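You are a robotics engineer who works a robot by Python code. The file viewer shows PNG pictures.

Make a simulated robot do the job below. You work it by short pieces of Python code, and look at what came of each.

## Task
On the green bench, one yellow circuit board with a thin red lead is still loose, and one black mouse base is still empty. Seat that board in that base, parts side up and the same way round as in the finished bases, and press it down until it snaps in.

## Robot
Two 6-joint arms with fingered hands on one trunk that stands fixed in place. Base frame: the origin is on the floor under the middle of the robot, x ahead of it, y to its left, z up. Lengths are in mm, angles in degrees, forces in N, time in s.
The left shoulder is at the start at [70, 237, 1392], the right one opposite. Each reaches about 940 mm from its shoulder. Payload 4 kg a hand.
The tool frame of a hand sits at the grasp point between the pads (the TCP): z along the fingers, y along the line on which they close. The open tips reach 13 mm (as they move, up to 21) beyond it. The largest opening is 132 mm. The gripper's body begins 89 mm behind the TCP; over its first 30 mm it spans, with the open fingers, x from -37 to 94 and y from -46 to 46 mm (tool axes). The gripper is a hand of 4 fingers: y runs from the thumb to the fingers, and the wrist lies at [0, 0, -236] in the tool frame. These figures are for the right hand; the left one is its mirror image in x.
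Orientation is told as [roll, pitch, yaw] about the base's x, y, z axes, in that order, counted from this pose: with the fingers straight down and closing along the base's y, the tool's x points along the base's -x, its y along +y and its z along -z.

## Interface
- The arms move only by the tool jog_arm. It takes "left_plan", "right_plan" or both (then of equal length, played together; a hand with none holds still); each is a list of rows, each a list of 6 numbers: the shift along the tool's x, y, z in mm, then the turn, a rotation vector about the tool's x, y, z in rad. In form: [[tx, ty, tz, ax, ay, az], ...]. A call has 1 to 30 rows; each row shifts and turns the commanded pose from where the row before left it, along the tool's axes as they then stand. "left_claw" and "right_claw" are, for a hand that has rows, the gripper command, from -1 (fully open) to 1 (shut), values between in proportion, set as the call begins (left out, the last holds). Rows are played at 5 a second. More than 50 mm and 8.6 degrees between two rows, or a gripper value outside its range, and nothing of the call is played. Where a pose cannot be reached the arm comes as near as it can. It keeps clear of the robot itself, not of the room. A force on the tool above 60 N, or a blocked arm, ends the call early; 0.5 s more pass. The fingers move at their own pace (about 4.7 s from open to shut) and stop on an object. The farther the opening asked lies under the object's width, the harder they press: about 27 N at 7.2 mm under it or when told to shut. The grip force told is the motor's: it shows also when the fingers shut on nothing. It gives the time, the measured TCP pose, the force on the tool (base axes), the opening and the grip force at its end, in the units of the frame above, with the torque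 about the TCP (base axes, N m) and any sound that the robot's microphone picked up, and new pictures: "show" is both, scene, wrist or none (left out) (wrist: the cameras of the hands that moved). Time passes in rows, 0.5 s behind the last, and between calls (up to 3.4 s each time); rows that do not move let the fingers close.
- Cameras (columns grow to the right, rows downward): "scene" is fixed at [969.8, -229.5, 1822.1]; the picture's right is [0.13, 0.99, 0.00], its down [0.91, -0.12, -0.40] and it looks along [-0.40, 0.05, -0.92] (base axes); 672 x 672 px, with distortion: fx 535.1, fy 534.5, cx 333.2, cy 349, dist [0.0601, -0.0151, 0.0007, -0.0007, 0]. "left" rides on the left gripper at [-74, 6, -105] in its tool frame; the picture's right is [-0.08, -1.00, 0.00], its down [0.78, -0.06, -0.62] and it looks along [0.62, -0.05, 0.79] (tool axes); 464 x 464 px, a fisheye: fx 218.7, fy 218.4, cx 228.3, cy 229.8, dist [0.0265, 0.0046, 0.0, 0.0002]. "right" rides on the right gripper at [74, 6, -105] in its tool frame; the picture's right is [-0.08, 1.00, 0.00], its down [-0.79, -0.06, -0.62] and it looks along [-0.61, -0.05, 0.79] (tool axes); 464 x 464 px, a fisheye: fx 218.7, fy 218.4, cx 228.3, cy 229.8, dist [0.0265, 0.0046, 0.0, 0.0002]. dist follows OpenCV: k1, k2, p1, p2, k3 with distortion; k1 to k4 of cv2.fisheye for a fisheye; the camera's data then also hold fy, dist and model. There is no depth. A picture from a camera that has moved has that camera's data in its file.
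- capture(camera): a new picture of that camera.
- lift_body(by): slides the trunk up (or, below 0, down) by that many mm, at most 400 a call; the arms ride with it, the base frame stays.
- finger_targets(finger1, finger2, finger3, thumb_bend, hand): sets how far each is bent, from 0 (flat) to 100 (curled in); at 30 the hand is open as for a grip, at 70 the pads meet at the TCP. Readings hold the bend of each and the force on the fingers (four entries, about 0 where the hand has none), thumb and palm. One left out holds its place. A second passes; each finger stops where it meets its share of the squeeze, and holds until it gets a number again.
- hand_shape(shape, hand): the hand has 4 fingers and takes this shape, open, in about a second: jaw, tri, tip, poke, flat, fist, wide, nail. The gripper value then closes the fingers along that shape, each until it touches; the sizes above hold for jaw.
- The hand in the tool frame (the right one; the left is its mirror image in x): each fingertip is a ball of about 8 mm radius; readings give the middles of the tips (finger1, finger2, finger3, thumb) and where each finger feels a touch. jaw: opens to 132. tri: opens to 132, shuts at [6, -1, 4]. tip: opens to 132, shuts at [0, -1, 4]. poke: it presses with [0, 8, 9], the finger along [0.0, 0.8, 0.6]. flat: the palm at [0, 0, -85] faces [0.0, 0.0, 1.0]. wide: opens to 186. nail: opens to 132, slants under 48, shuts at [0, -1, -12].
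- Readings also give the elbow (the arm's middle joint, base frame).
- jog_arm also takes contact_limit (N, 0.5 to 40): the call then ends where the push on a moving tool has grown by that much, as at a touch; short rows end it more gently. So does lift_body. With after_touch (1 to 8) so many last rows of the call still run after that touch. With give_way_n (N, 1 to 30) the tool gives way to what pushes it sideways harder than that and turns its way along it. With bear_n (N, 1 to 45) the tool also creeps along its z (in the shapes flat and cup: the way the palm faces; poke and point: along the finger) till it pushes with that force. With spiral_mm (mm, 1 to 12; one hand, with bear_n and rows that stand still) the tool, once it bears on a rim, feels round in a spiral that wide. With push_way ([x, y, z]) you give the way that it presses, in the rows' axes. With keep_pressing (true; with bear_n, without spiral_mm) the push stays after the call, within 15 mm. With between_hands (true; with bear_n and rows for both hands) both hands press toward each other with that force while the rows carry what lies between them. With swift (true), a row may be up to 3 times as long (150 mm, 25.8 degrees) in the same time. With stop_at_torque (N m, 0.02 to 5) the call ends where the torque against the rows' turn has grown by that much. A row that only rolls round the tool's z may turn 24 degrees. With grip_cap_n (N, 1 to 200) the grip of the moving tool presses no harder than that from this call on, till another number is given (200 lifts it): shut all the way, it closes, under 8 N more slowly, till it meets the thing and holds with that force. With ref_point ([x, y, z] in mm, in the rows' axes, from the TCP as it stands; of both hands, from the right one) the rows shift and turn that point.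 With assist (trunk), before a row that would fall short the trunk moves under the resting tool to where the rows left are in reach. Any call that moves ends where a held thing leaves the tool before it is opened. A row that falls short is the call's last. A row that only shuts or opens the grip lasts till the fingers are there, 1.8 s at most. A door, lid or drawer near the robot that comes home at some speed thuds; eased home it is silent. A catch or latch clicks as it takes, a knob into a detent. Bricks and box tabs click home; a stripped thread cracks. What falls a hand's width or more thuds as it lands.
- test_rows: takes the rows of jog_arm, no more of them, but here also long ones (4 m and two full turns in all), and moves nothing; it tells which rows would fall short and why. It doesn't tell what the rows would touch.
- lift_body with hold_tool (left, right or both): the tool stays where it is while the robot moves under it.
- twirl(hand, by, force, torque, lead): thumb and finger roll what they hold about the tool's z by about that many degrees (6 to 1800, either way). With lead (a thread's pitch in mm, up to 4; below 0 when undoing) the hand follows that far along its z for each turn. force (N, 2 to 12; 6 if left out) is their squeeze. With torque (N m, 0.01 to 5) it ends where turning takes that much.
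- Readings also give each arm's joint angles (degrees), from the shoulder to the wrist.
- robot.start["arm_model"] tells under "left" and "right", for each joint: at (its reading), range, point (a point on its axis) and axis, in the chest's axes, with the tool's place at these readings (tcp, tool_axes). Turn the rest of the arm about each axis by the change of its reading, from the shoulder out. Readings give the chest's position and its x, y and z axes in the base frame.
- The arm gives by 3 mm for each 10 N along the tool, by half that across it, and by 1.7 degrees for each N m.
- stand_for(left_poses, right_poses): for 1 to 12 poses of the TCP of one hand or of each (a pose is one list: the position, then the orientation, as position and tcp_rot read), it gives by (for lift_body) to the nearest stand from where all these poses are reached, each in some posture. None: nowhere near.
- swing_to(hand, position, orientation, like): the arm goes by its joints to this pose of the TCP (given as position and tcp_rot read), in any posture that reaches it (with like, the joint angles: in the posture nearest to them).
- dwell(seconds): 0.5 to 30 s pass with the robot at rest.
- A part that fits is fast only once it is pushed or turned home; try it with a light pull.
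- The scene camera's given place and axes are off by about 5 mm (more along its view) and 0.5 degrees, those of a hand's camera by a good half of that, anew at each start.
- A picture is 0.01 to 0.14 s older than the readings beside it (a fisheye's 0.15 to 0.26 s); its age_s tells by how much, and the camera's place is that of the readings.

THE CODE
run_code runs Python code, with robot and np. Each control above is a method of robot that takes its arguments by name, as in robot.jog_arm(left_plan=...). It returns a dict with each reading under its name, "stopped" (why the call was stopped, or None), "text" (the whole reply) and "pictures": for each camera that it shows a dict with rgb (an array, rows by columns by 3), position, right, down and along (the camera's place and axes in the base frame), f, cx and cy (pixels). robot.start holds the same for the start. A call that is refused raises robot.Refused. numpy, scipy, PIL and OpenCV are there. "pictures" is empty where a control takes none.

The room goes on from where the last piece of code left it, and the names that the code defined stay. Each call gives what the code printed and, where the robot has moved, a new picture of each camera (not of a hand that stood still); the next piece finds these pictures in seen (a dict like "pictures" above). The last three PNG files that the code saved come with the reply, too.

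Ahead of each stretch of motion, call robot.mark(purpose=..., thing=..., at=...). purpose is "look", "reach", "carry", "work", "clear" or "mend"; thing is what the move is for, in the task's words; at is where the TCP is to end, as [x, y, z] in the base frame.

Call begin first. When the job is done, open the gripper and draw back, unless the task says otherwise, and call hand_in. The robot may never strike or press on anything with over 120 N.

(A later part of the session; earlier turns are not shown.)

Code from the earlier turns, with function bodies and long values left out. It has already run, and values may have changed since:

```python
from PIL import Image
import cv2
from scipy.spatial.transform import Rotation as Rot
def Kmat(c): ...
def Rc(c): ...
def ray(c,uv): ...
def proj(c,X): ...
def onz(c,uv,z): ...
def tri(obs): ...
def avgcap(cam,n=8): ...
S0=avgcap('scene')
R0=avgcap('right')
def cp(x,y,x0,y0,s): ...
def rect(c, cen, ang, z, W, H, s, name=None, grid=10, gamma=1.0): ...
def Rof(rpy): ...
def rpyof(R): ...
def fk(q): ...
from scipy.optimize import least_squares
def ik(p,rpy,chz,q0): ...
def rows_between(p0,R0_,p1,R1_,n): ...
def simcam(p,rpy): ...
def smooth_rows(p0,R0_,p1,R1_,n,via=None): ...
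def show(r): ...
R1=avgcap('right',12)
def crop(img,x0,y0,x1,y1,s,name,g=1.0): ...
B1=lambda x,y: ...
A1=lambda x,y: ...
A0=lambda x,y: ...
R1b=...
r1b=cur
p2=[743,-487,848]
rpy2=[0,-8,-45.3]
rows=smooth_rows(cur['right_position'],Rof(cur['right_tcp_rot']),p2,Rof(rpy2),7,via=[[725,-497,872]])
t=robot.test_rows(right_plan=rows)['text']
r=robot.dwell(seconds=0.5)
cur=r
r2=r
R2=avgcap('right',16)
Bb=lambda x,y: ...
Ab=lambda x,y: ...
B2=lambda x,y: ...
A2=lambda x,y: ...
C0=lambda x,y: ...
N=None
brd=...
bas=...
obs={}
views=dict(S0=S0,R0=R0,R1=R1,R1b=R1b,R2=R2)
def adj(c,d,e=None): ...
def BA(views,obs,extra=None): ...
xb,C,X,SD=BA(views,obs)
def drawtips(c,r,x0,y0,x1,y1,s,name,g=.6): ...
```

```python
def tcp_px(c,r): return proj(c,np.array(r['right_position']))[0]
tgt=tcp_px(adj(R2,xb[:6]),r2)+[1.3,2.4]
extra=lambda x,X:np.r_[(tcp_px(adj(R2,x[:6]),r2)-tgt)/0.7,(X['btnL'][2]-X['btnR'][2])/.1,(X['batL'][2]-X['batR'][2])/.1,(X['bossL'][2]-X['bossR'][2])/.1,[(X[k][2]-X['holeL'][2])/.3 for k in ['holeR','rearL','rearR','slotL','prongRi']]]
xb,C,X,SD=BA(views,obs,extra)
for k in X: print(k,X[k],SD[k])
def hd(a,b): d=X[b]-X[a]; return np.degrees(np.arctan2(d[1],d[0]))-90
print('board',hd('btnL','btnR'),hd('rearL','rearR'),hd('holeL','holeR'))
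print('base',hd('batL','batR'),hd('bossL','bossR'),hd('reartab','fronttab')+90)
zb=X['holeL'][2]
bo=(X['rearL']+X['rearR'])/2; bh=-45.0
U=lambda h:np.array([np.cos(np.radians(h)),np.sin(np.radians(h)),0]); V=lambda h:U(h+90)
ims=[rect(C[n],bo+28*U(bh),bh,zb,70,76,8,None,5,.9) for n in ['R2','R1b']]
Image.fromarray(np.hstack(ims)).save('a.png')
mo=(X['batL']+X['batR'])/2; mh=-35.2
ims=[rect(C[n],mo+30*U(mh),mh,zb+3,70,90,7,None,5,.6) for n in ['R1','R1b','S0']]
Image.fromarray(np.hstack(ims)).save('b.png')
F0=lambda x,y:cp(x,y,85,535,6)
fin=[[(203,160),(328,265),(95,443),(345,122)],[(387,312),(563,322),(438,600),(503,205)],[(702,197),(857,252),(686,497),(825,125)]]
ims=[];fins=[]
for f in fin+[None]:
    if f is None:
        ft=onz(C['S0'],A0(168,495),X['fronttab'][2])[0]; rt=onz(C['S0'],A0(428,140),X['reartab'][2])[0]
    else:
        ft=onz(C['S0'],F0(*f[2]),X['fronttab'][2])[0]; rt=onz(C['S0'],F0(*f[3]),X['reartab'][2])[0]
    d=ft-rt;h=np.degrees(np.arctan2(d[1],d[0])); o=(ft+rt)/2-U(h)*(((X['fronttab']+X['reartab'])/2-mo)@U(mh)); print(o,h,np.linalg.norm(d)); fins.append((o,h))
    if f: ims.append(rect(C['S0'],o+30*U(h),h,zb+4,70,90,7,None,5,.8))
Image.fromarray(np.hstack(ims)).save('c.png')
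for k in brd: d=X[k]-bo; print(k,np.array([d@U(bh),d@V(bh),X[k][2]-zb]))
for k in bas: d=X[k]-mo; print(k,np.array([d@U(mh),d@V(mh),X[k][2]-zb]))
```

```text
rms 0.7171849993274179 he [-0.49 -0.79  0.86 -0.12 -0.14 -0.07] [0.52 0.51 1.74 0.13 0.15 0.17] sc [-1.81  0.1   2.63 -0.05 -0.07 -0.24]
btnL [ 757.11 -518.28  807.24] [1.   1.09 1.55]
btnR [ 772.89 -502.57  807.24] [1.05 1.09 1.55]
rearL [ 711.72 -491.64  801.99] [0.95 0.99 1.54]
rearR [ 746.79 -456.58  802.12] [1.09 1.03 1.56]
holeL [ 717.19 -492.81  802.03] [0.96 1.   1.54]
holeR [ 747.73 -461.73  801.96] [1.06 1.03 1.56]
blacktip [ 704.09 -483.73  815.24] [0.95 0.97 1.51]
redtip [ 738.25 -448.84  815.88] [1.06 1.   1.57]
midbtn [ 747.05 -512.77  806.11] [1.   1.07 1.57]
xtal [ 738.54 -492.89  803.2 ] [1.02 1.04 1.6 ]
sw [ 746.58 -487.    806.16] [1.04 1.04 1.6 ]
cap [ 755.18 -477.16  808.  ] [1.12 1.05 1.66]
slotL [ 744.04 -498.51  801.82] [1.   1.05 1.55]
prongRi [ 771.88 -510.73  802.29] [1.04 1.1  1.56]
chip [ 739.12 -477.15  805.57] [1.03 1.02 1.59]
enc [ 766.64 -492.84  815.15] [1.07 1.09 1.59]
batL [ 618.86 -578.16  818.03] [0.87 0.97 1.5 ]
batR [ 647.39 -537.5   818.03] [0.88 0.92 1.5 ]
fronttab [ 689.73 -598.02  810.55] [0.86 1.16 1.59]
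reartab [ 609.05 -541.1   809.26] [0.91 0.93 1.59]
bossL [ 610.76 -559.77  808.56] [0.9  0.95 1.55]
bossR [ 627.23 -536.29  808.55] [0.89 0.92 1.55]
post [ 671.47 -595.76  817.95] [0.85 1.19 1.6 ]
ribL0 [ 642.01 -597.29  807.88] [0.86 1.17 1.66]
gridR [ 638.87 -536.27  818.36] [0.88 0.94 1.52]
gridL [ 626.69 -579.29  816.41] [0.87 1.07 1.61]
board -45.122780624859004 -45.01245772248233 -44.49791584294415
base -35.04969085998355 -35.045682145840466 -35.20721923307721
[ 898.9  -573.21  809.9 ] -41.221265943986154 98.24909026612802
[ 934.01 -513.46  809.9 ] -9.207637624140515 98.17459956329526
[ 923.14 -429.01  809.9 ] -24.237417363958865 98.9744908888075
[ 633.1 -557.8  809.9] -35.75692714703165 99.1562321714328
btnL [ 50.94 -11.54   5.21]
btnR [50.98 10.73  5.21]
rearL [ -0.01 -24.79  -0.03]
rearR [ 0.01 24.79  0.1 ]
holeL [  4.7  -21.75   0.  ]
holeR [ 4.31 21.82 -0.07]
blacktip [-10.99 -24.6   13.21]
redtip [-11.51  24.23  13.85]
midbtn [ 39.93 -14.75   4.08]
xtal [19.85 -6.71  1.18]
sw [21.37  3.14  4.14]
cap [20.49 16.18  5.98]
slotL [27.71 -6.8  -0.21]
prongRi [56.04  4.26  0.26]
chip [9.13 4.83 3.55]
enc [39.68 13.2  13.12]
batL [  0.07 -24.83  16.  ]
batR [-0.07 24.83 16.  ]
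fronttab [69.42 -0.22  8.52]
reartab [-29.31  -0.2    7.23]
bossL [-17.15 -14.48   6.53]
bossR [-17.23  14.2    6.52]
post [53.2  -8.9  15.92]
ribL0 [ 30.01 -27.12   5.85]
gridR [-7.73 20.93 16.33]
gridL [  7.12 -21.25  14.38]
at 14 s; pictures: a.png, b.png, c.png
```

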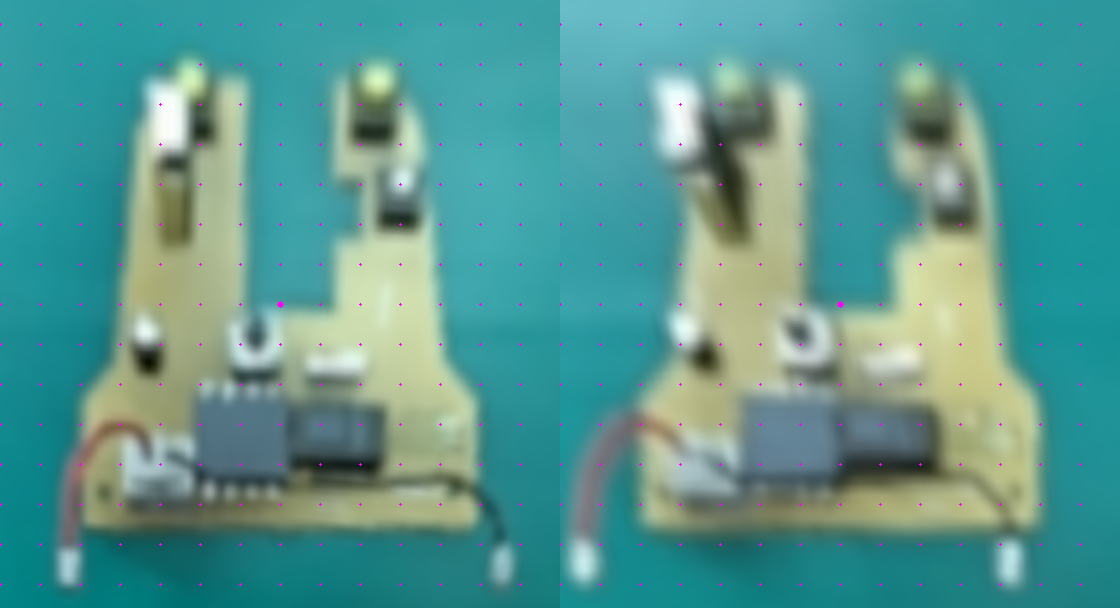

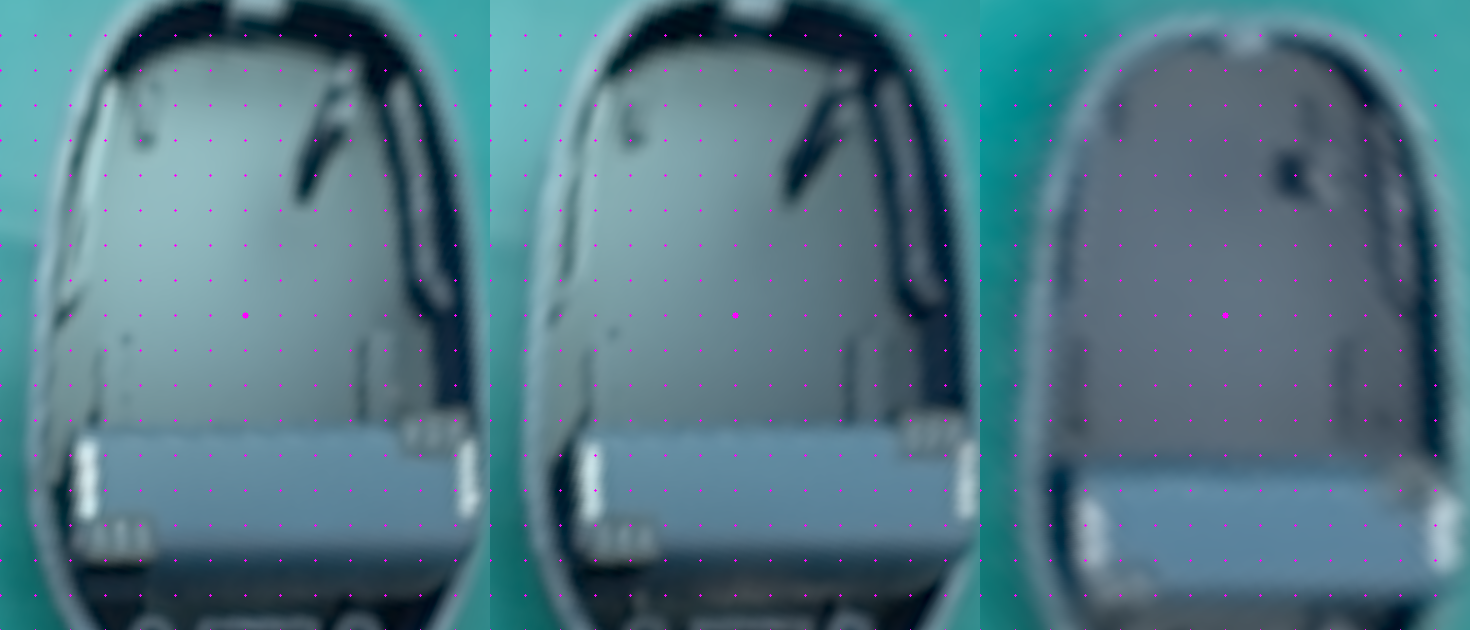

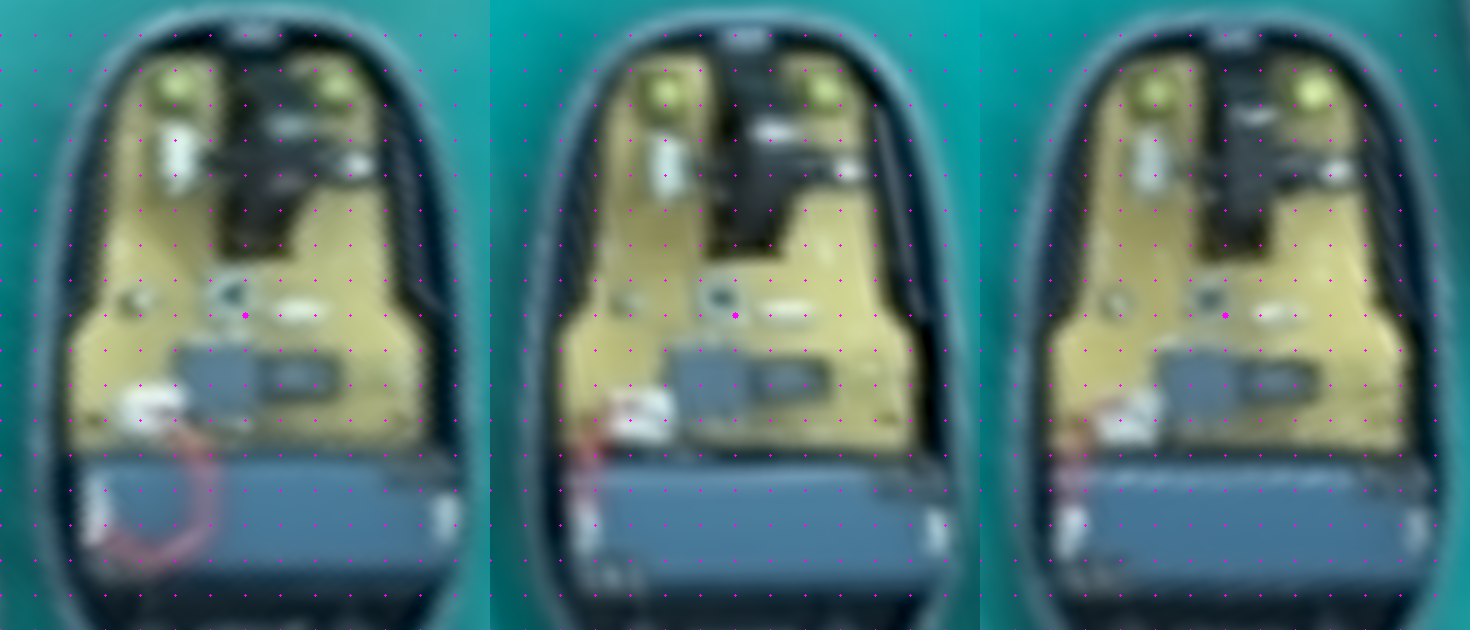

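```python
def go(p,rpy,n,via=None,claw=None,pad=0,**kw):
    global cur
    rows=smooth_rows(cur['right_position'],Rof(cur['right_tcp_rot']),p,Rof(rpy),n,via)+[[0.]*6]*pad
    t=robot.test_rows(right_plan=rows)['text']
    qq,e,_=ik(p,rpy,cur['chest position'][2],cur['right_joint angles'])
    if not t.startswith('every') or qq[3]<17 or e>0.1:
        print('NOT MOVED',t,qq,e); return None
    if claw is not None: kw['right_claw']=claw
    r=robot.jog_arm(right_plan=rows,**kw); cur=r; brief(r); return r
def brief(r):
    print('\n'.join(l for l in r['text'].split('\n') if not l.startswith(('left_','chest','trunk','right_elbow','right joints','right_shape'))),'\nstopped:',r['stopped'])
G=bo+27*U(-45); print(G)
rpy3=[2,-7.5,-45]
print(Rof(rpy3), ik([G[0],G[1],797],rpy3,1117,cur['right_joint angles']))
p3=[G[0]+.3,G[1]+.2,822]
robot.mark(purpose='reach',thing='loose yellow circuit board',at=[G[0],G[1],799])
r=go(p3,rpy3,4,claw=0.285,pad=2); r3=r
R3=avgcap('right',12); C['R3']=adj(R3,xb[:6])
drawtips(C['R3'],r3,140,145,320,265,6,'a.png',.8)
Rw=Rof(r['right_tcp_rot']); print([np.array(r['right_position'])+Rw@np.array(t) for t in r['right_fingertips']])
rect(C['R3'],bo+28*U(bh),bh,zb,90,76,8,'b.png',5,.9);
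```

```text
[ 748.34 -493.2   802.06]
[[-0.7   0.7   0.12]
 [ 0.7   0.71 -0.07]
 [-0.13  0.03 -0.99]] (array([ 71.32,  20.48,   0.  ,  21.38,   4.97, -86.19, -64.18]), np.float64(7.412730852394401e-13), array([ 397.74, -361.98, 1039.5 ]))
time: 15.1
right_position: [749.5, -494.9, 823.3]
right_tcp_rot: [1.6, -7.4, -45.0]
right_wrist_force: [0.1, -0.3, -0.7]
right_mean force: [0.01, -0.26, 0.11]
right_wrist_torque: [-0.04, 0.02, -0.03]
right_finger_gap: 48.0
right_gripper_force: 0.1
right_bend: [2.0, 60.0, 2.0, 42.0]
right_finger forces: [0.0, 0.0, 0.1, 0.0, 0.0, 0.0]
right_fingertips: [[22.3, 101.2, -10.4], [0.0, 31.4, -11.0], [-23.5, 100.6, -10.7], [-0.2, -32.2, -13.0]]
right_joint angles: [72.6, 20.6, 0.0, 23.8, 4.3, -90.0, -64.2] 
stopped: None
[array([ 803.98, -406.73,  833.54]), array([ 770.4 , -471.84,  835.07]), array([ 835.64, -439.25,  839.72]), array([ 725.52, -516.96,  835.32])]
at 15 s; pictures: scene, right, a.png, b.png
```

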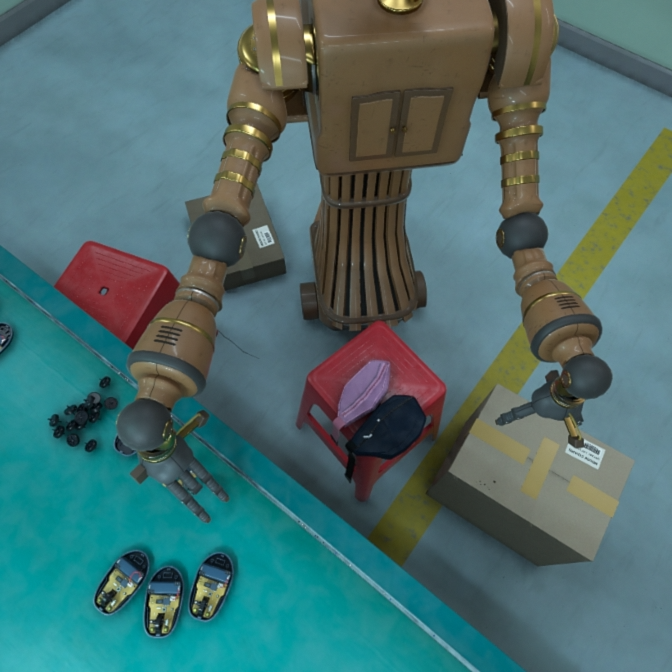

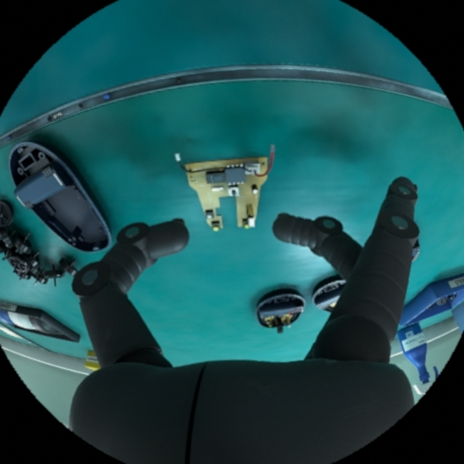

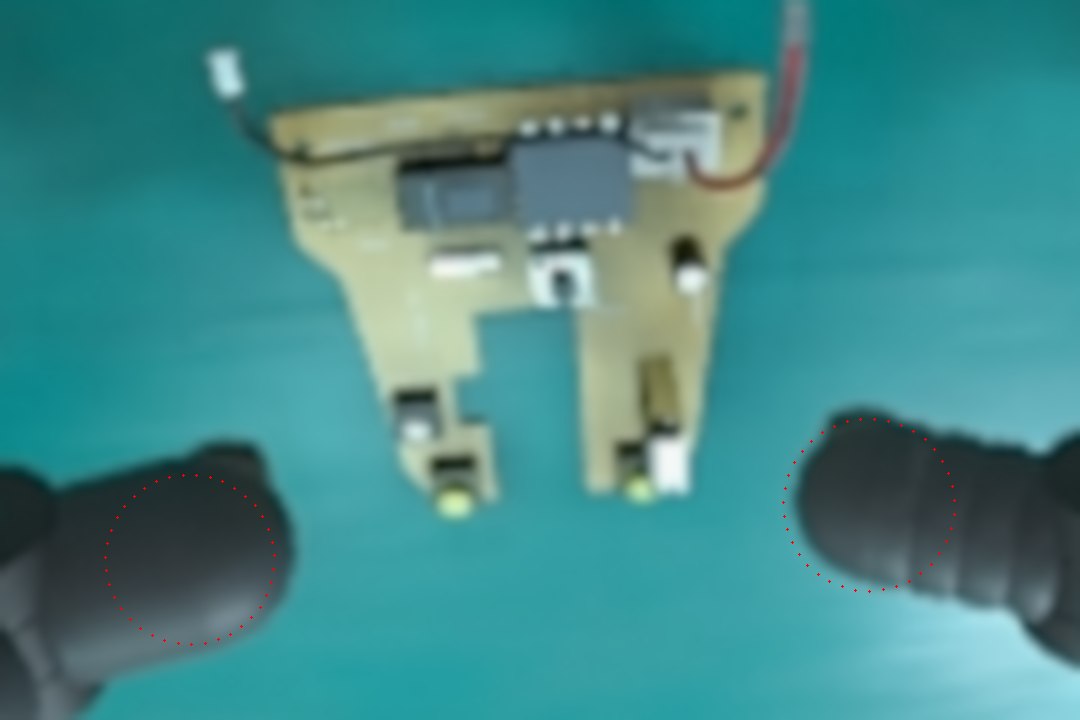

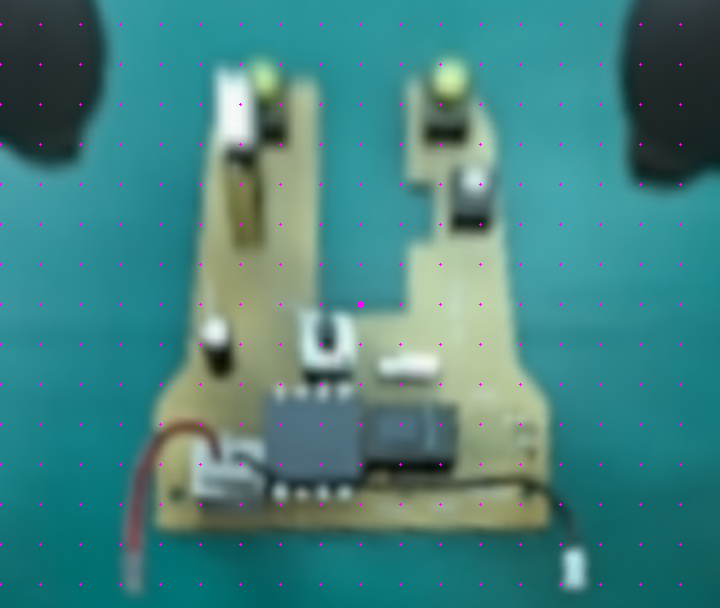

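```python
def steps(ds,R=None):
    R=Rof(cur['right_tcp_rot']) if R is None else R
    return [[float(x) for x in np.r_[R.T@np.array(d,float),0,0,0]] for d in ds]
lat=1.2*V(-45)-0.3*U(-45)
ds=[lat/3+[0,0,-5]]*3+[[0,0,-3],[0,0,-2]]+[[0,0,-1]]*11
rows=steps(ds); t=robot.test_rows(right_plan=rows)['text']; print(t)
if t.startswith('every'):
    robot.mark(purpose='reach',thing='loose yellow circuit board',at=[750,-494,799])
    r=robot.jog_arm(right_plan=rows,contact_limit=2.0); cur=r; brief(r); r4=r
    R4=avgcap('right',10); C['R4']=adj(R4,xb[:6])
    drawtips(C['R4'],r4,140,150,320,280,6,'a.png',.8)
    Rw=Rof(r['right_tcp_rot']); print([np.array(r['right_position'])+Rw@np.array(t) for t in r['right_fingertips']])
    rect(C['R4'],bo+28*U(bh),bh,zb,90,76,8,'b.png',5,.9);
```

```text
every row is in reach
right fingertips at the last pose, as now bent (base frame): [[804.0, -405.0, 804.0], [771.0, -471.0, 805.0], [837.0, -437.0, 810.0], [726.0, -516.0, 805.0]]
time: 18.1
right_position: [750.1, -493.5, 798.9]
right_tcp_rot: [1.6, -7.4, -45.0]
right_wrist_force: [0.3, -0.8, 0.2]
right_wrist_torque: [-0.02, 0.04, -0.02]
right_finger_gap: 48.1
right_gripper_force: 0.0
right_bend: [2.0, 59.0, 2.0, 42.0]
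right_finger forces: [0.1, 0.0, 0.1, 0.0, 0.2, 0.0]
right_fingertips: [[22.3, 101.2, -10.4], [0.2, 32.3, -10.9], [-23.5, 100.6, -10.7], [-0.2, -32.2, -13.0]]
right_joint angles: [75.1, 20.2, 0.0, 14.6, 3.3, -83.3, -64.5]
stopped in row 13 (right hand): the force on the tool changed by as much as was asked; the commanded pose now lies on the row's line, as far along as the tool got 
stopped: stopped in row 13 (right hand): the force on the tool changed by as much as was asked; the commanded pose now lies on the row's line, as far along as the tool got
[array([ 804.58, -405.33,  809.14]), array([ 771.5 , -469.67,  810.57]), array([ 836.24, -437.85,  815.32]), array([ 726.12, -515.56,  810.92])]
at 18 s; pictures: scene, right, a.png, b.png
```

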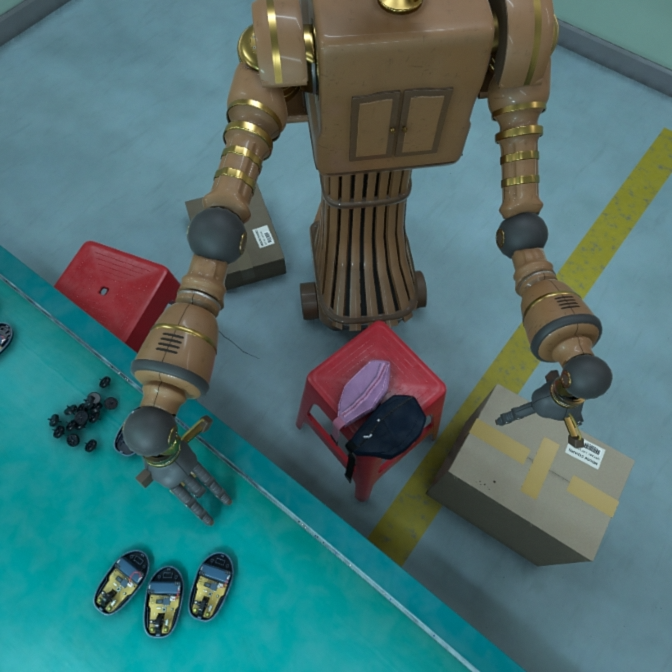

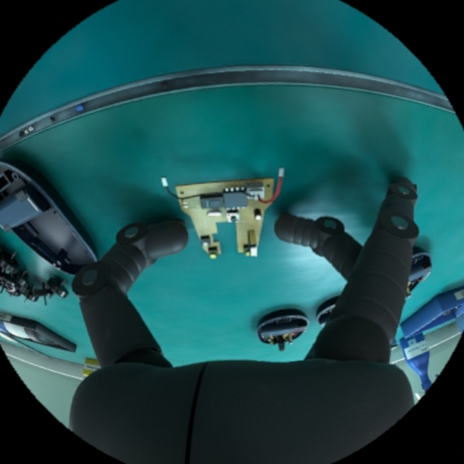

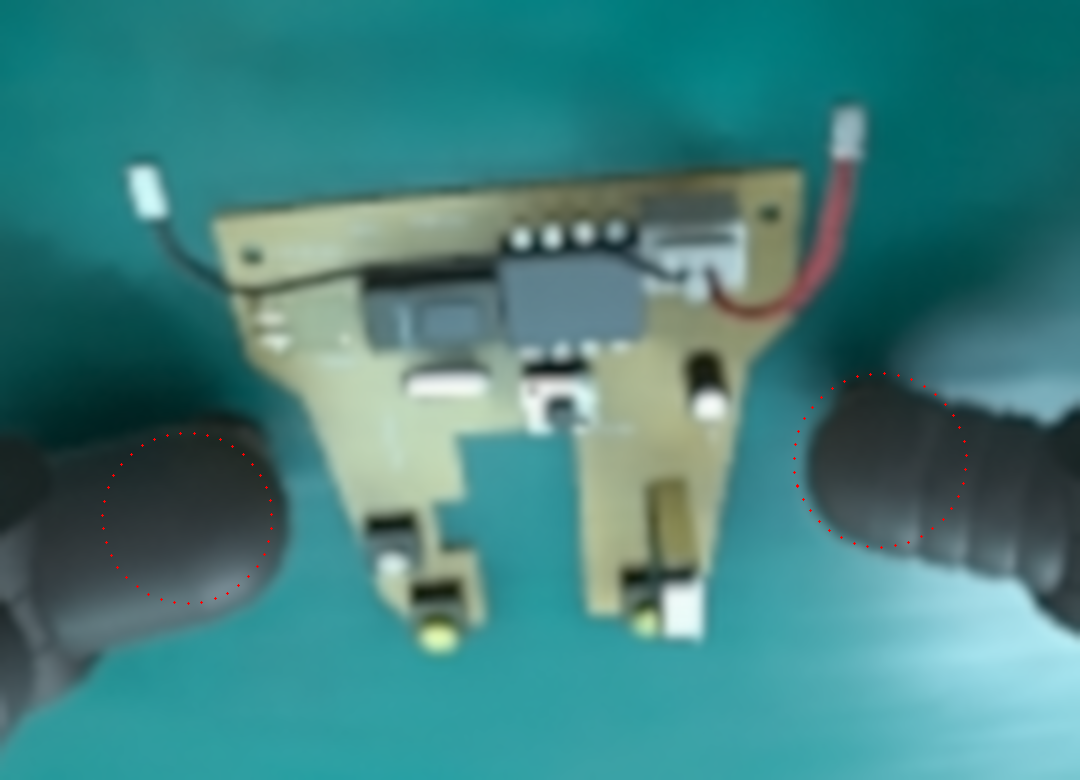

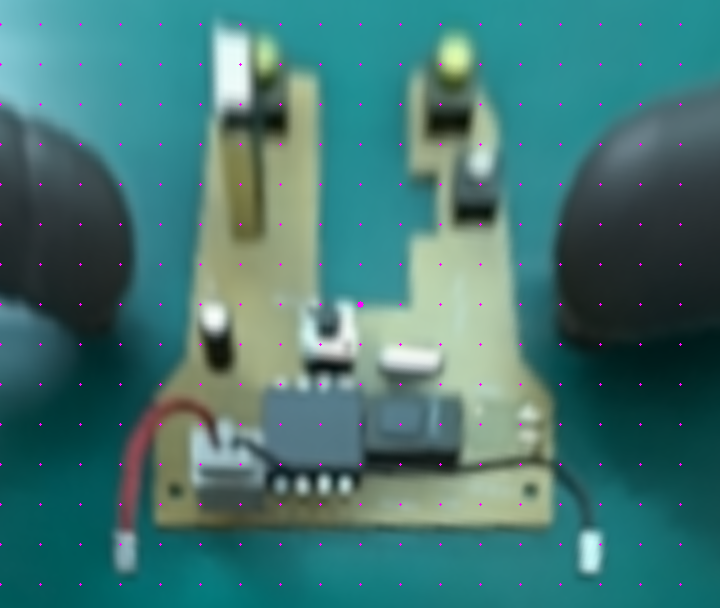

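```python
robot.mark(purpose='reach',thing='loose yellow circuit board',at=[749,-495,798])
p=np.array(cur['right_position'])-1.6*V(-45)+0.3*U(-45)
r=go(p,[2.3,-8.3,-45],2,pad=4,bear_n=3); r5=r
```

```text
time: 19.6
right_position: [751.1, -493.1, 799.6]
right_tcp_rot: [2.5, -8.3, -45.0]
right_wrist_force: [-0.1, 0.0, 3.8]
right_mean force: [0.29, -0.13, 3.49]
right_wrist_torque: [-0.1, 0.12, -0.02]
right_finger_gap: 45.0
right_gripper_force: 0.1
right_bend: [2.0, 59.0, 2.0, 42.0]
right_finger forces: [0.0, 0.0, 0.0, 0.0, 3.9, 0.0]
right_fingertips: [[22.3, 101.2, -10.4], [0.2, 32.3, -10.9], [-23.5, 100.6, -10.7], [0.7, -31.8, -13.2]]
right_touch: [-, -, -, [6.3, -25.6, -4.3]]
right_joint angles: [69.7, 20.7, 0.0, 24.8, 5.6, -87.1, -63.9] 
stopped: None
at 20 s; pictures: scene, right
```

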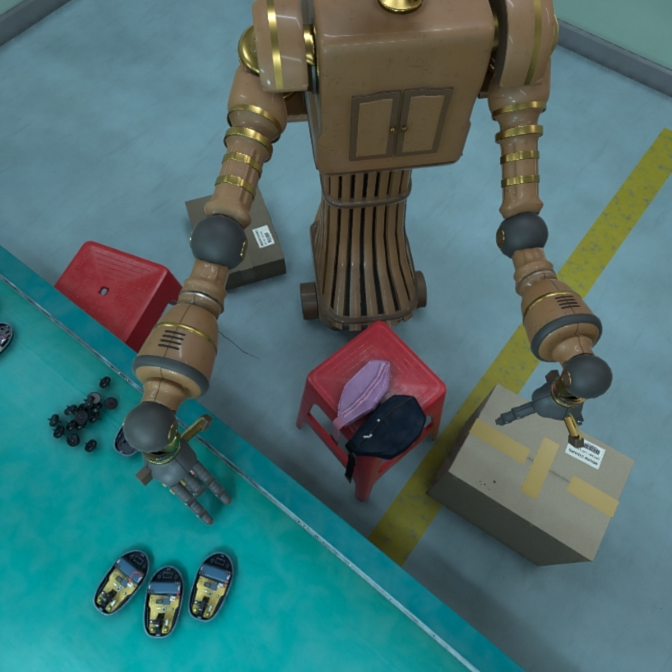

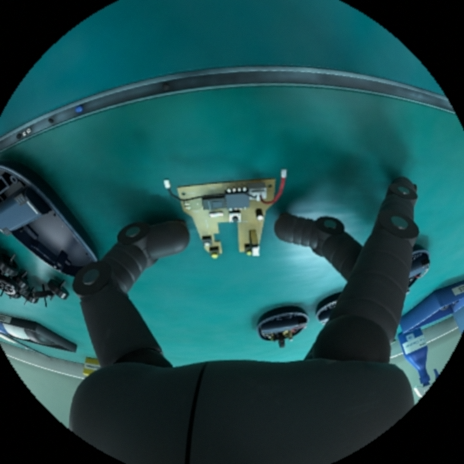

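```python
R5=avgcap('right',6); C['R5']=adj(R5,xb[:6])
p=np.array(cur['right_position'])-0.8*V(-45)+[0,0,-0.6]
r=go(p,[0.8,-8.2,-45],2,pad=4,bear_n=3); r6=r
R6=avgcap('right',10); C['R6']=adj(R6,xb[:6])
drawtips(C['R6'],r6,150,160,430,270,5,'a.png',.6)
def tool2px(c,r,pt): return proj(c,np.array(r['right_position'])+Rof(r['right_tcp_rot'])@np.array(pt,float))[0]
for pt in [[6.3,-25.6,-4.3],[5,26,-4.3],[5,26,-3],[4,27,-4.3]]: print(pt,(tool2px(C['R3'],r3,pt)-[140,145]+.5)*6)
```

```text
time: 21.1
right_position: [749.1, -494.9, 798.6]
right_tcp_rot: [1.0, -8.2, -44.8]
right_wrist_force: [1.9, 1.4, 3.3]
right_mean force: [1.28, 1.25, 3.28]
right_wrist_torque: [-0.03, 0.09, -0.03]
right_finger_gap: 48.4
right_gripper_force: 0.0
right_bend: [2.0, 59.0, 2.0, 42.0]
right_finger forces: [0.1, 0.0, 0.0, 0.0, 3.6, 0.0]
right_fingertips: [[22.3, 101.2, -10.4], [0.2, 32.3, -10.9], [-23.5, 100.6, -10.7], [0.1, -31.7, -11.9]]
right_touch: [-, -, -, [5.9, -27.0, -2.5]]
right_joint angles: [71.2, 20.2, 0.0, 22.1, 3.7, -86.5, -64.0] 
stopped: None
[6.3, -25.6, -4.3] [258.78 445.44]
[5, 26, -4.3] [803.04 422.93]
[5, 26, -3] [800.82 415.21]
[4, 27, -4.3] [812.96 431.07]
at 21 s; pictures: scene, right, a.png
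```

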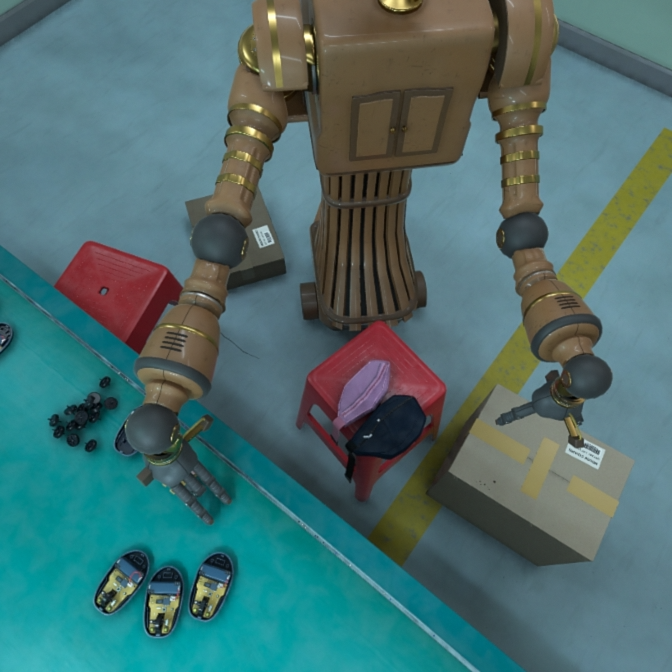

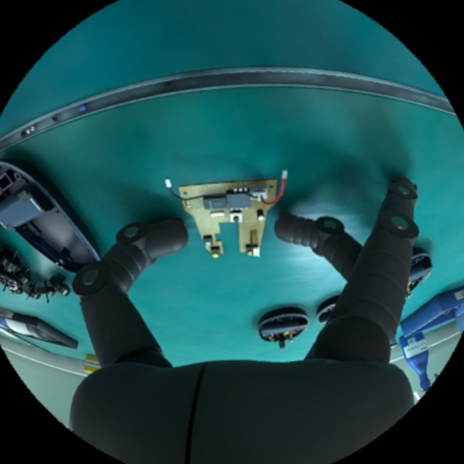

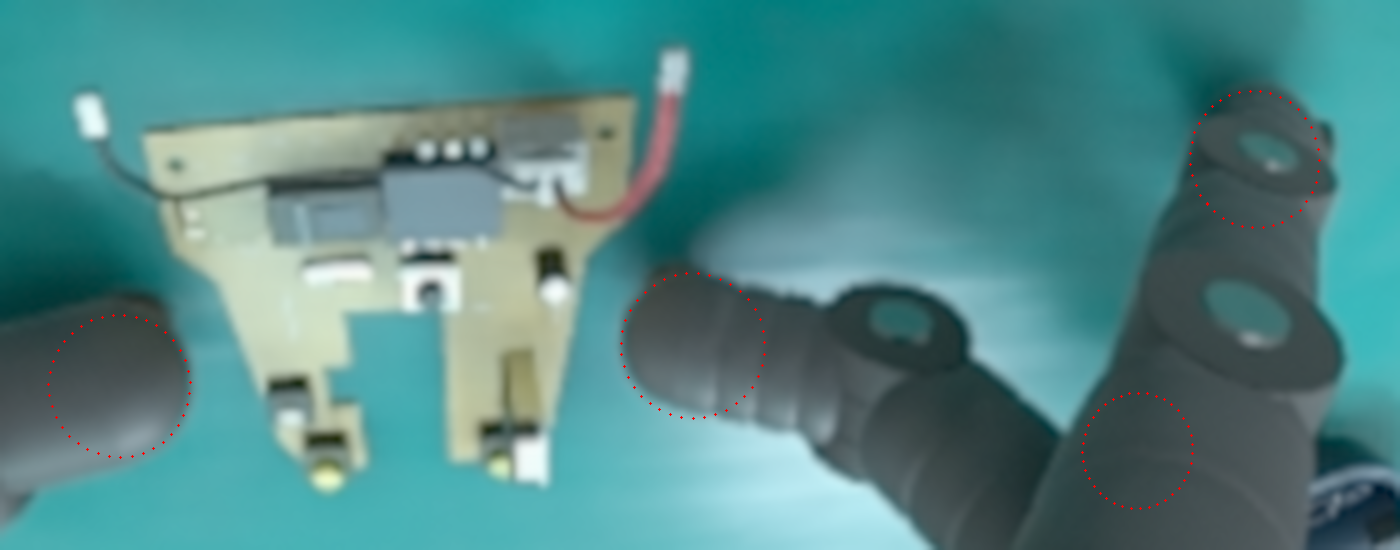

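```python
robot.mark(purpose='reach',thing='loose yellow circuit board',at=[749,-495,798])
rows=smooth_rows(cur['right_position'],Rof(cur['right_tcp_rot']),cur['right_position'],Rof([0.6,-8.2,-44.8]),1)+[[0.]*6]*6
r=robot.jog_arm(right_plan=rows,right_claw=1,grip_cap_n=5,bear_n=3); cur=r; brief(r); r7=r
R7=avgcap('right',10); C['R7']=adj(R7,xb[:6])
drawtips(C['R7'],r7,150,160,430,270,5,'a.png',.7)
rect(C['R7'],bo+28*U(bh),bh,zb,90,76,8,'b.png',5,.9);
```

```text
time: 23.1
right_position: [751.3, -493.1, 798.5]
right_tcp_rot: [1.3, -8.1, -44.8]
right_wrist_force: [1.7, 2.3, 4.0]
right_mean force: [0.43, 0.7, 3.11]
right_wrist_torque: [0.37, -0.18, -0.01]
right_finger_gap: 29.8
right_gripper_force: 4.7
right_bend: [5.0, 67.0, 12.0, 47.0]
right_finger forces: [3.8, 6.9, 0.3, 0.1, 4.7, 0.0]
right_fingertips: [[23.0, 98.0, -7.8], [-0.3, 21.6, -10.8], [-22.3, 90.7, -2.9], [0.0, -26.6, -12.1]]
right_touch: [[24.0, 97.6, -1.9], [-1.4, 17.0, -3.5], -, [0.4, -21.3, -3.2]]
right_joint angles: [72.5, 20.1, 0.0, 19.6, 3.5, -85.3, -64.1] 
stopped: None
at 23 s; pictures: scene, right, a.png, b.png
```

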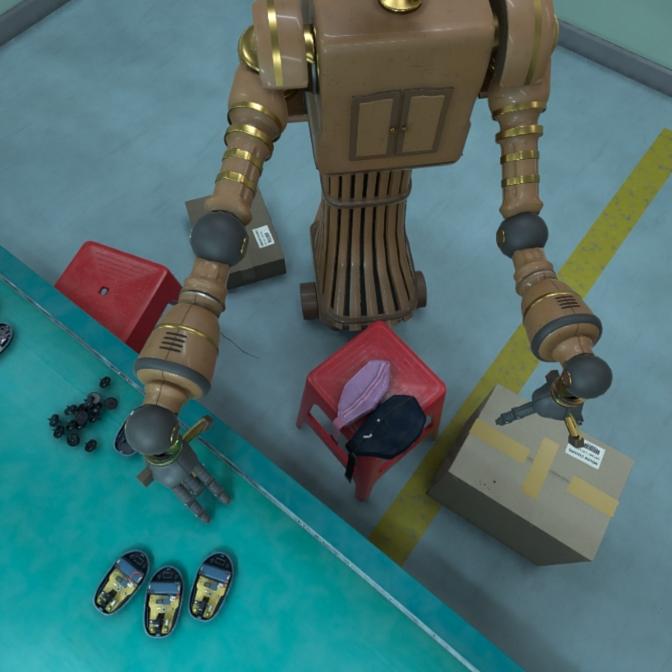

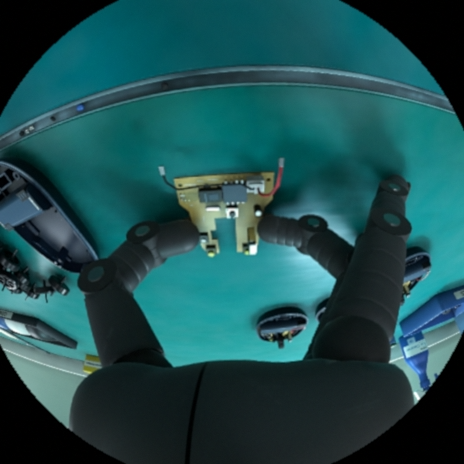

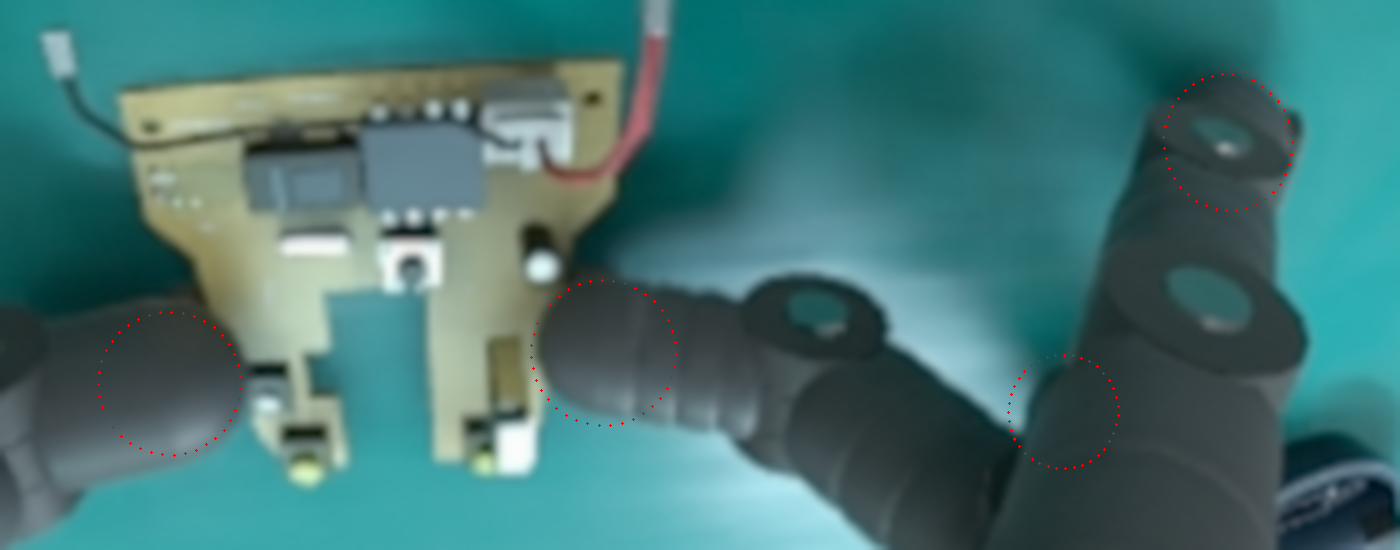

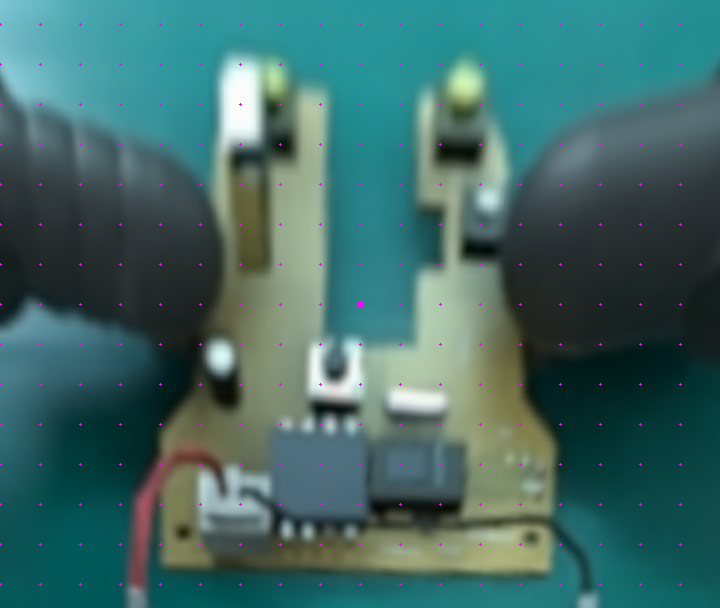

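```python
o3=dict(btnL=(455,503),btnR=(638,488),rearL=(268,117),rearR=(767,72),holeL=(302,150),holeR=(738,111),blacktip=(227,73),midbtn=(416,430),xtal=(465,265),sw=(562,286),cap=(690,278),slotL=(475,317),prongRi=(587,493),chip=(571,182),enc=(668,464))
o4=dict(btnL=(438,636),btnR=(649,622),rearL=(213,219),rearR=(803,170),holeL=(251,256),holeR=(769,214),blacktip=(148,192),redtip=(848,133),midbtn=(394,562),xtal=(447,384),sw=(561,410),cap=(709,405),slotL=(456,437),prongRi=(588,615),chip=(572,297),enc=(682,610))
o7=dict(btnL=(307,471),btnR=(487,461),rearL=(118,95),rearR=(623,60),holeL=(151,127),holeR=(593,99),blacktip=(59,55),midbtn=(268,403),xtal=(315,244),sw=(411,270),cap=(542,267),slotL=(325,296),prongRi=(435,462),chip=(424,163),enc=(514,445))
views.update(R3=R3,R4=R4)
for k,p in o3.items(): obs[k].append(('R3',np.array(cp(*p,140,145,6))))
for k,p in o4.items(): obs[k].append(('R4',np.array(cp(*p,140,150,6))))
xb,C,X,SD=BA(views,obs,extra)
zb=np.mean([X[k][2] for k in ['holeL','holeR','rearL','rearR','slotL','prongRi']]); bo=(X['rearL']+X['rearR'])/2; bo[2]=zb
bh=np.mean([hd('rearL','rearR'),hd('holeL','holeR')]); print(bo,bh,hd('btnL','btnR'))
Rz=lambda h:Rot.from_euler('z',h,degrees=True).as_matrix()
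BM={k:Rz(bh).T@(X[k]-bo) for k in brd}; print({k:v.round(1).tolist() for k,v in BM.items()})
mo=(X['batL']+X['batR'])/2; print('base',mo,hd('batL','batR'),hd('bossL','bossR'),hd('reartab','fronttab')+90)
def pnp(c,model,o,x0):
    ks=list(o); M=np.array([model[k] for k in ks]); uv=np.array([o[k] for k in ks])
    f=lambda x:(proj(c,M@Rot.from_euler('xyz',x[3:],degrees=True).as_matrix().T+x[:3])-uv).ravel()
    s=least_squares(f,x0,loss='soft_l1',f_scale=.5); return s.x,np.sqrt(np.mean(s.fun**2))
def inhand(x,r):
    Rb=Rot.from_euler('xyz',x[3:],degrees=True).as_matrix(); Rt=Rof(r['right_tcp_rot'])
    return Rb.T@(np.array(r['right_position'])-x[:3]), Rb.T@Rt
x7,e=pnp(adj(R7,xb[:6]),BM,{k:cp(*p,150,160,5) for k,p in o7.items()},np.r_[bo,0,0,bh]); print('board',x7,e,'tcp in board',inhand(x7,r7)[0])
robot.mark(purpose='carry',thing='yellow circuit board',at=[748,-492,826])
r=robot.jog_arm(right_plan=steps([[-.5,.2,4],[-1,.4,7],[-1,.4,8],[-1,.4,8]])); cur=r; brief(r); r8=r
R8=avgcap('right',10); C['R8']=adj(R8,xb[:6])
crop(R8['rgb'],150,145,300,275,7,'a.png',.8);
```

```text
rms 0.7401145896339972 he [-0.97 -0.69  0.11 -0.11  0.07 -0.02] [0.5  0.5  1.66 0.12 0.13 0.15] sc [-1.26 -0.15  2.88 -0.03 -0.09 -0.34]
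[ 729.38 -473.34  802.69] -44.68932989781091 -45.130664696557325
{'btnL': [50.6, -11.8, 5.5], 'btnR': [50.8, 10.4, 5.5], 'rearL': [0.0, -24.7, -0.2], 'rearR': [-0.0, 24.7, 0.2], 'holeL': [4.3, -22.0, 0.0], 'holeR': [4.3, 21.9, -0.0], 'blacktip': [-11.2, -24.6, 13.0], 'redtip': [-11.5, 24.4, 13.8], 'midbtn': [39.7, -15.0, 4.2], 'xtal': [19.5, -7.0, 1.3], 'sw': [21.3, 3.0, 4.1], 'cap': [20.5, 16.2, 5.8], 'slotL': [27.5, -7.0, -0.2], 'prongRi': [56.0, 4.1, 0.2], 'chip': [9.0, 4.7, 3.5], 'enc': [39.5, 13.0, 13.4]}
base [ 633.19 -557.35  818.18] -35.00108011177428 -34.98295505017518 -35.039245111365375
board [ 725.8  -470.26  801.6     0.99   -3.42  -45.09] 0.2582072678546093 tcp in board [33.93  1.85 -5.16]
time: 24.9
right_position: [746.6, -493.4, 824.0]
right_tcp_rot: [0.4, -8.2, -45.2]
right_wrist_force: [-0.2, -0.4, 1.1]
right_wrist_torque: [0.01, 0.02, -0.01]
right_finger_gap: 28.1
right_gripper_force: 3.0
right_bend: [14.0, 67.0, 10.0, 50.0]
right_finger forces: [0.0, 8.4, 0.0, 0.1, 8.2, 0.1]
right_fingertips: [[22.8, 89.8, -2.0], [-0.2, 20.9, -11.1], [-22.4, 92.6, -4.2], [-0.1, -26.2, -11.9]]
right_touch: [-, [3.7, 17.0, -4.3], -, [-0.5, -21.6, -3.7]]
right_joint angles: [70.2, 20.4, 0.0, 28.2, 3.6, -91.9, -63.2] 
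stopped: None
at 25 s; pictures: scene, right, a.png
```

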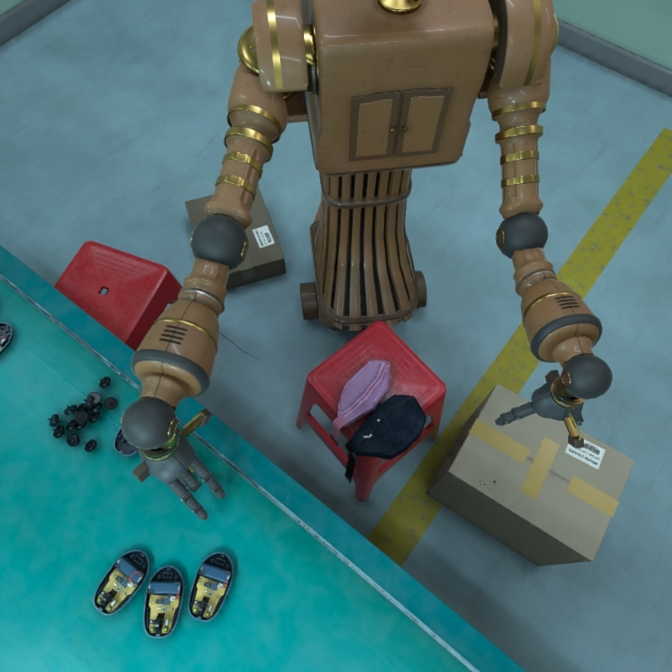

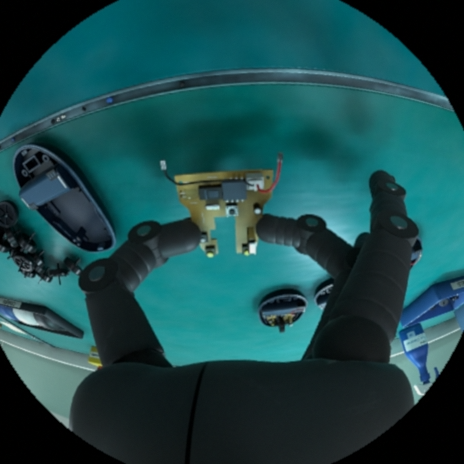

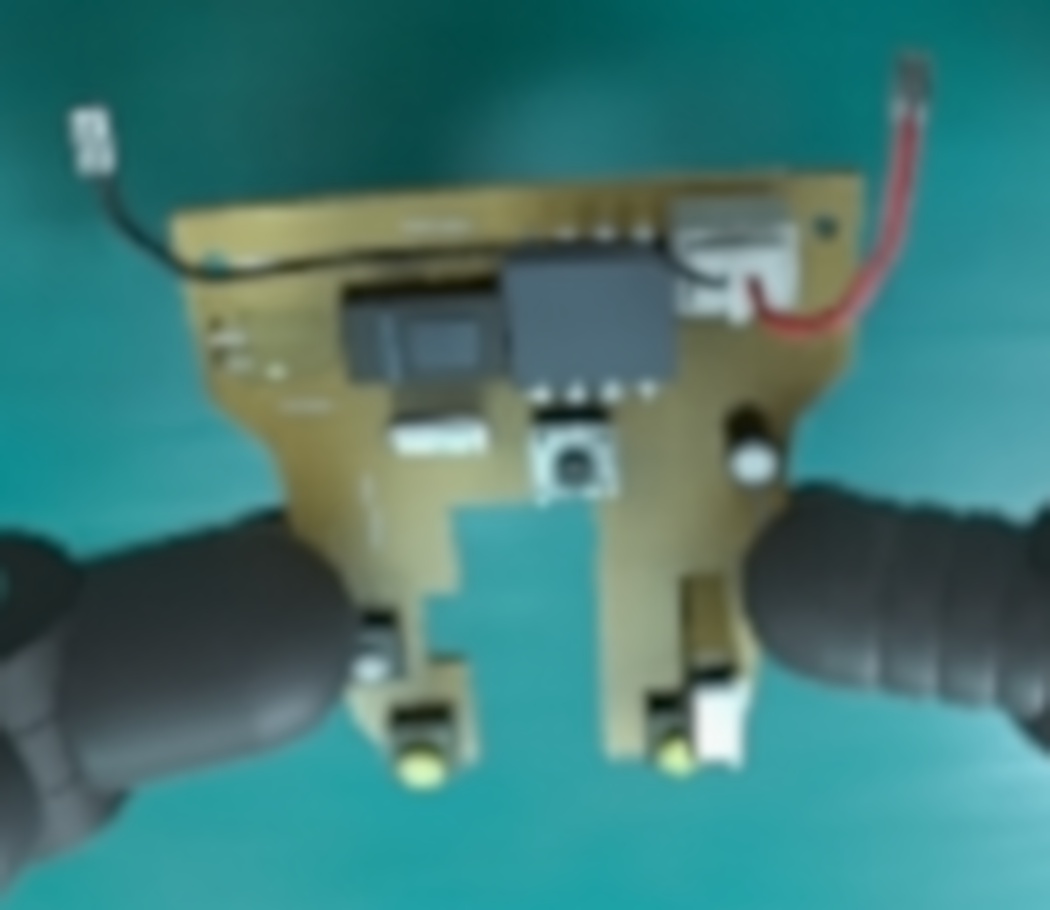

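```python
o8=dict(btnL=(422,768),btnR=(678,757),rearL=(167,216),rearR=(863,174),holeL=(215,264),holeR=(825,226),blacktip=(93,140),redtip=(911,85),midbtn=(370,667),xtal=(439,438),sw=(574,467),cap=(754,464),slotL=(450,509),prongRi=(607,758),chip=(590,317),enc=(717,723))
x8,e=pnp(C['R8'],BM,{k:cp(*p,150,145,7) for k,p in o8.items()},x7+[0,0,25,0,0,0]); t_b,R_b=inhand(x8,r8)
print('board',x8,e,'tcp in board',t_b,'tool rpy in board',rpyof(R_b))
# finished bases: board features in base frame
fb=[dict(btnL=(85,391),btnR=(147,441),sw=(203,322),chip=(235,290),xtal=(181,299),enc=(168,410),midbtn=(108,347)),
    dict(btnL=(402,568),btnR=(483,569),sw=(475,446),chip=(488,399),xtal=(440,440),enc=(490,523),midbtn=(396,520)),
    dict(btnL=(659,452),btnR=(735,476),sw=(751,354),chip=(774,312),xtal=(722,337),enc=(749,438),midbtn=(664,403))]
for f,g in zip(fin,fb):
    MM={k:Rz(-35).T@(X[k]-[mo[0],mo[1],0]) for k in ['batL','batR','fronttab','reartab']}
    uvm=np.array([F0(*p) for p in f]); M=np.array(list(MM.values()))
    s=least_squares(lambda x:(proj(C['S0'],M@Rz(x[2]).T+[x[0],x[1],0])-uvm).ravel(),[920,-500,-25]); xm=s.x
    for zs in [804,806]:
        Mb=np.array([BM[k] for k in g]); uvb=np.array([F0(*p) for p in g.values()])
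        s2=least_squares(lambda x:(proj(C['S0'],Mb@Rz(x[2]).T+[x[0],x[1],zs])-uvb).ravel(),xm)
        print(zs,Rz(xm[2]).T@np.r_[s2.x[:2]-xm[:2],0],s2.x[2]-xm[2],s.fun.std(),s2.fun.std())
mh=-35.0
C['R3']=adj(R3,xb[:6])
for i,z in enumerate([808,810]):
    ims=[rect(C[n],mo+35*U(mh),mh,z,70,80,5,None,5,.55) for n in ['R1','R1b','R2','S0']]
    Image.fromarray(np.hstack(ims)).save('ab'[i]+'.png')
```

```text
board [ 721.96 -470.08  824.63    0.06   -7.4   -46.1 ] 0.17774012545956225 tcp in board [33.52  1.58 -5.  ] tool rpy in board [ 0.46 -0.8   0.89]
804 [11.29 -0.92  0.  ] 1.0451559356411053 0.2637706345638188 0.28994787210701295
806 [10.86 -0.32  0.  ] 1.0458459624870997 0.2637706345638188 0.29454851652245423
804 [11.1  -1.11  0.  ] 1.3946114287270683 0.2726674137261662 0.1960969783075708
806 [10.99 -0.55  0.  ] 1.4023758539297315 0.2726674137261662 0.20079952038110502
804 [11.57 -0.16  0.  ] 0.08294398765864486 0.5209733574946621 0.21771594332483235
806 [11.4   0.23  0.  ] 0.08473251882006849 0.5209733574946621 0.2211989055423979
at 25 s; pictures: a.png, b.png
```

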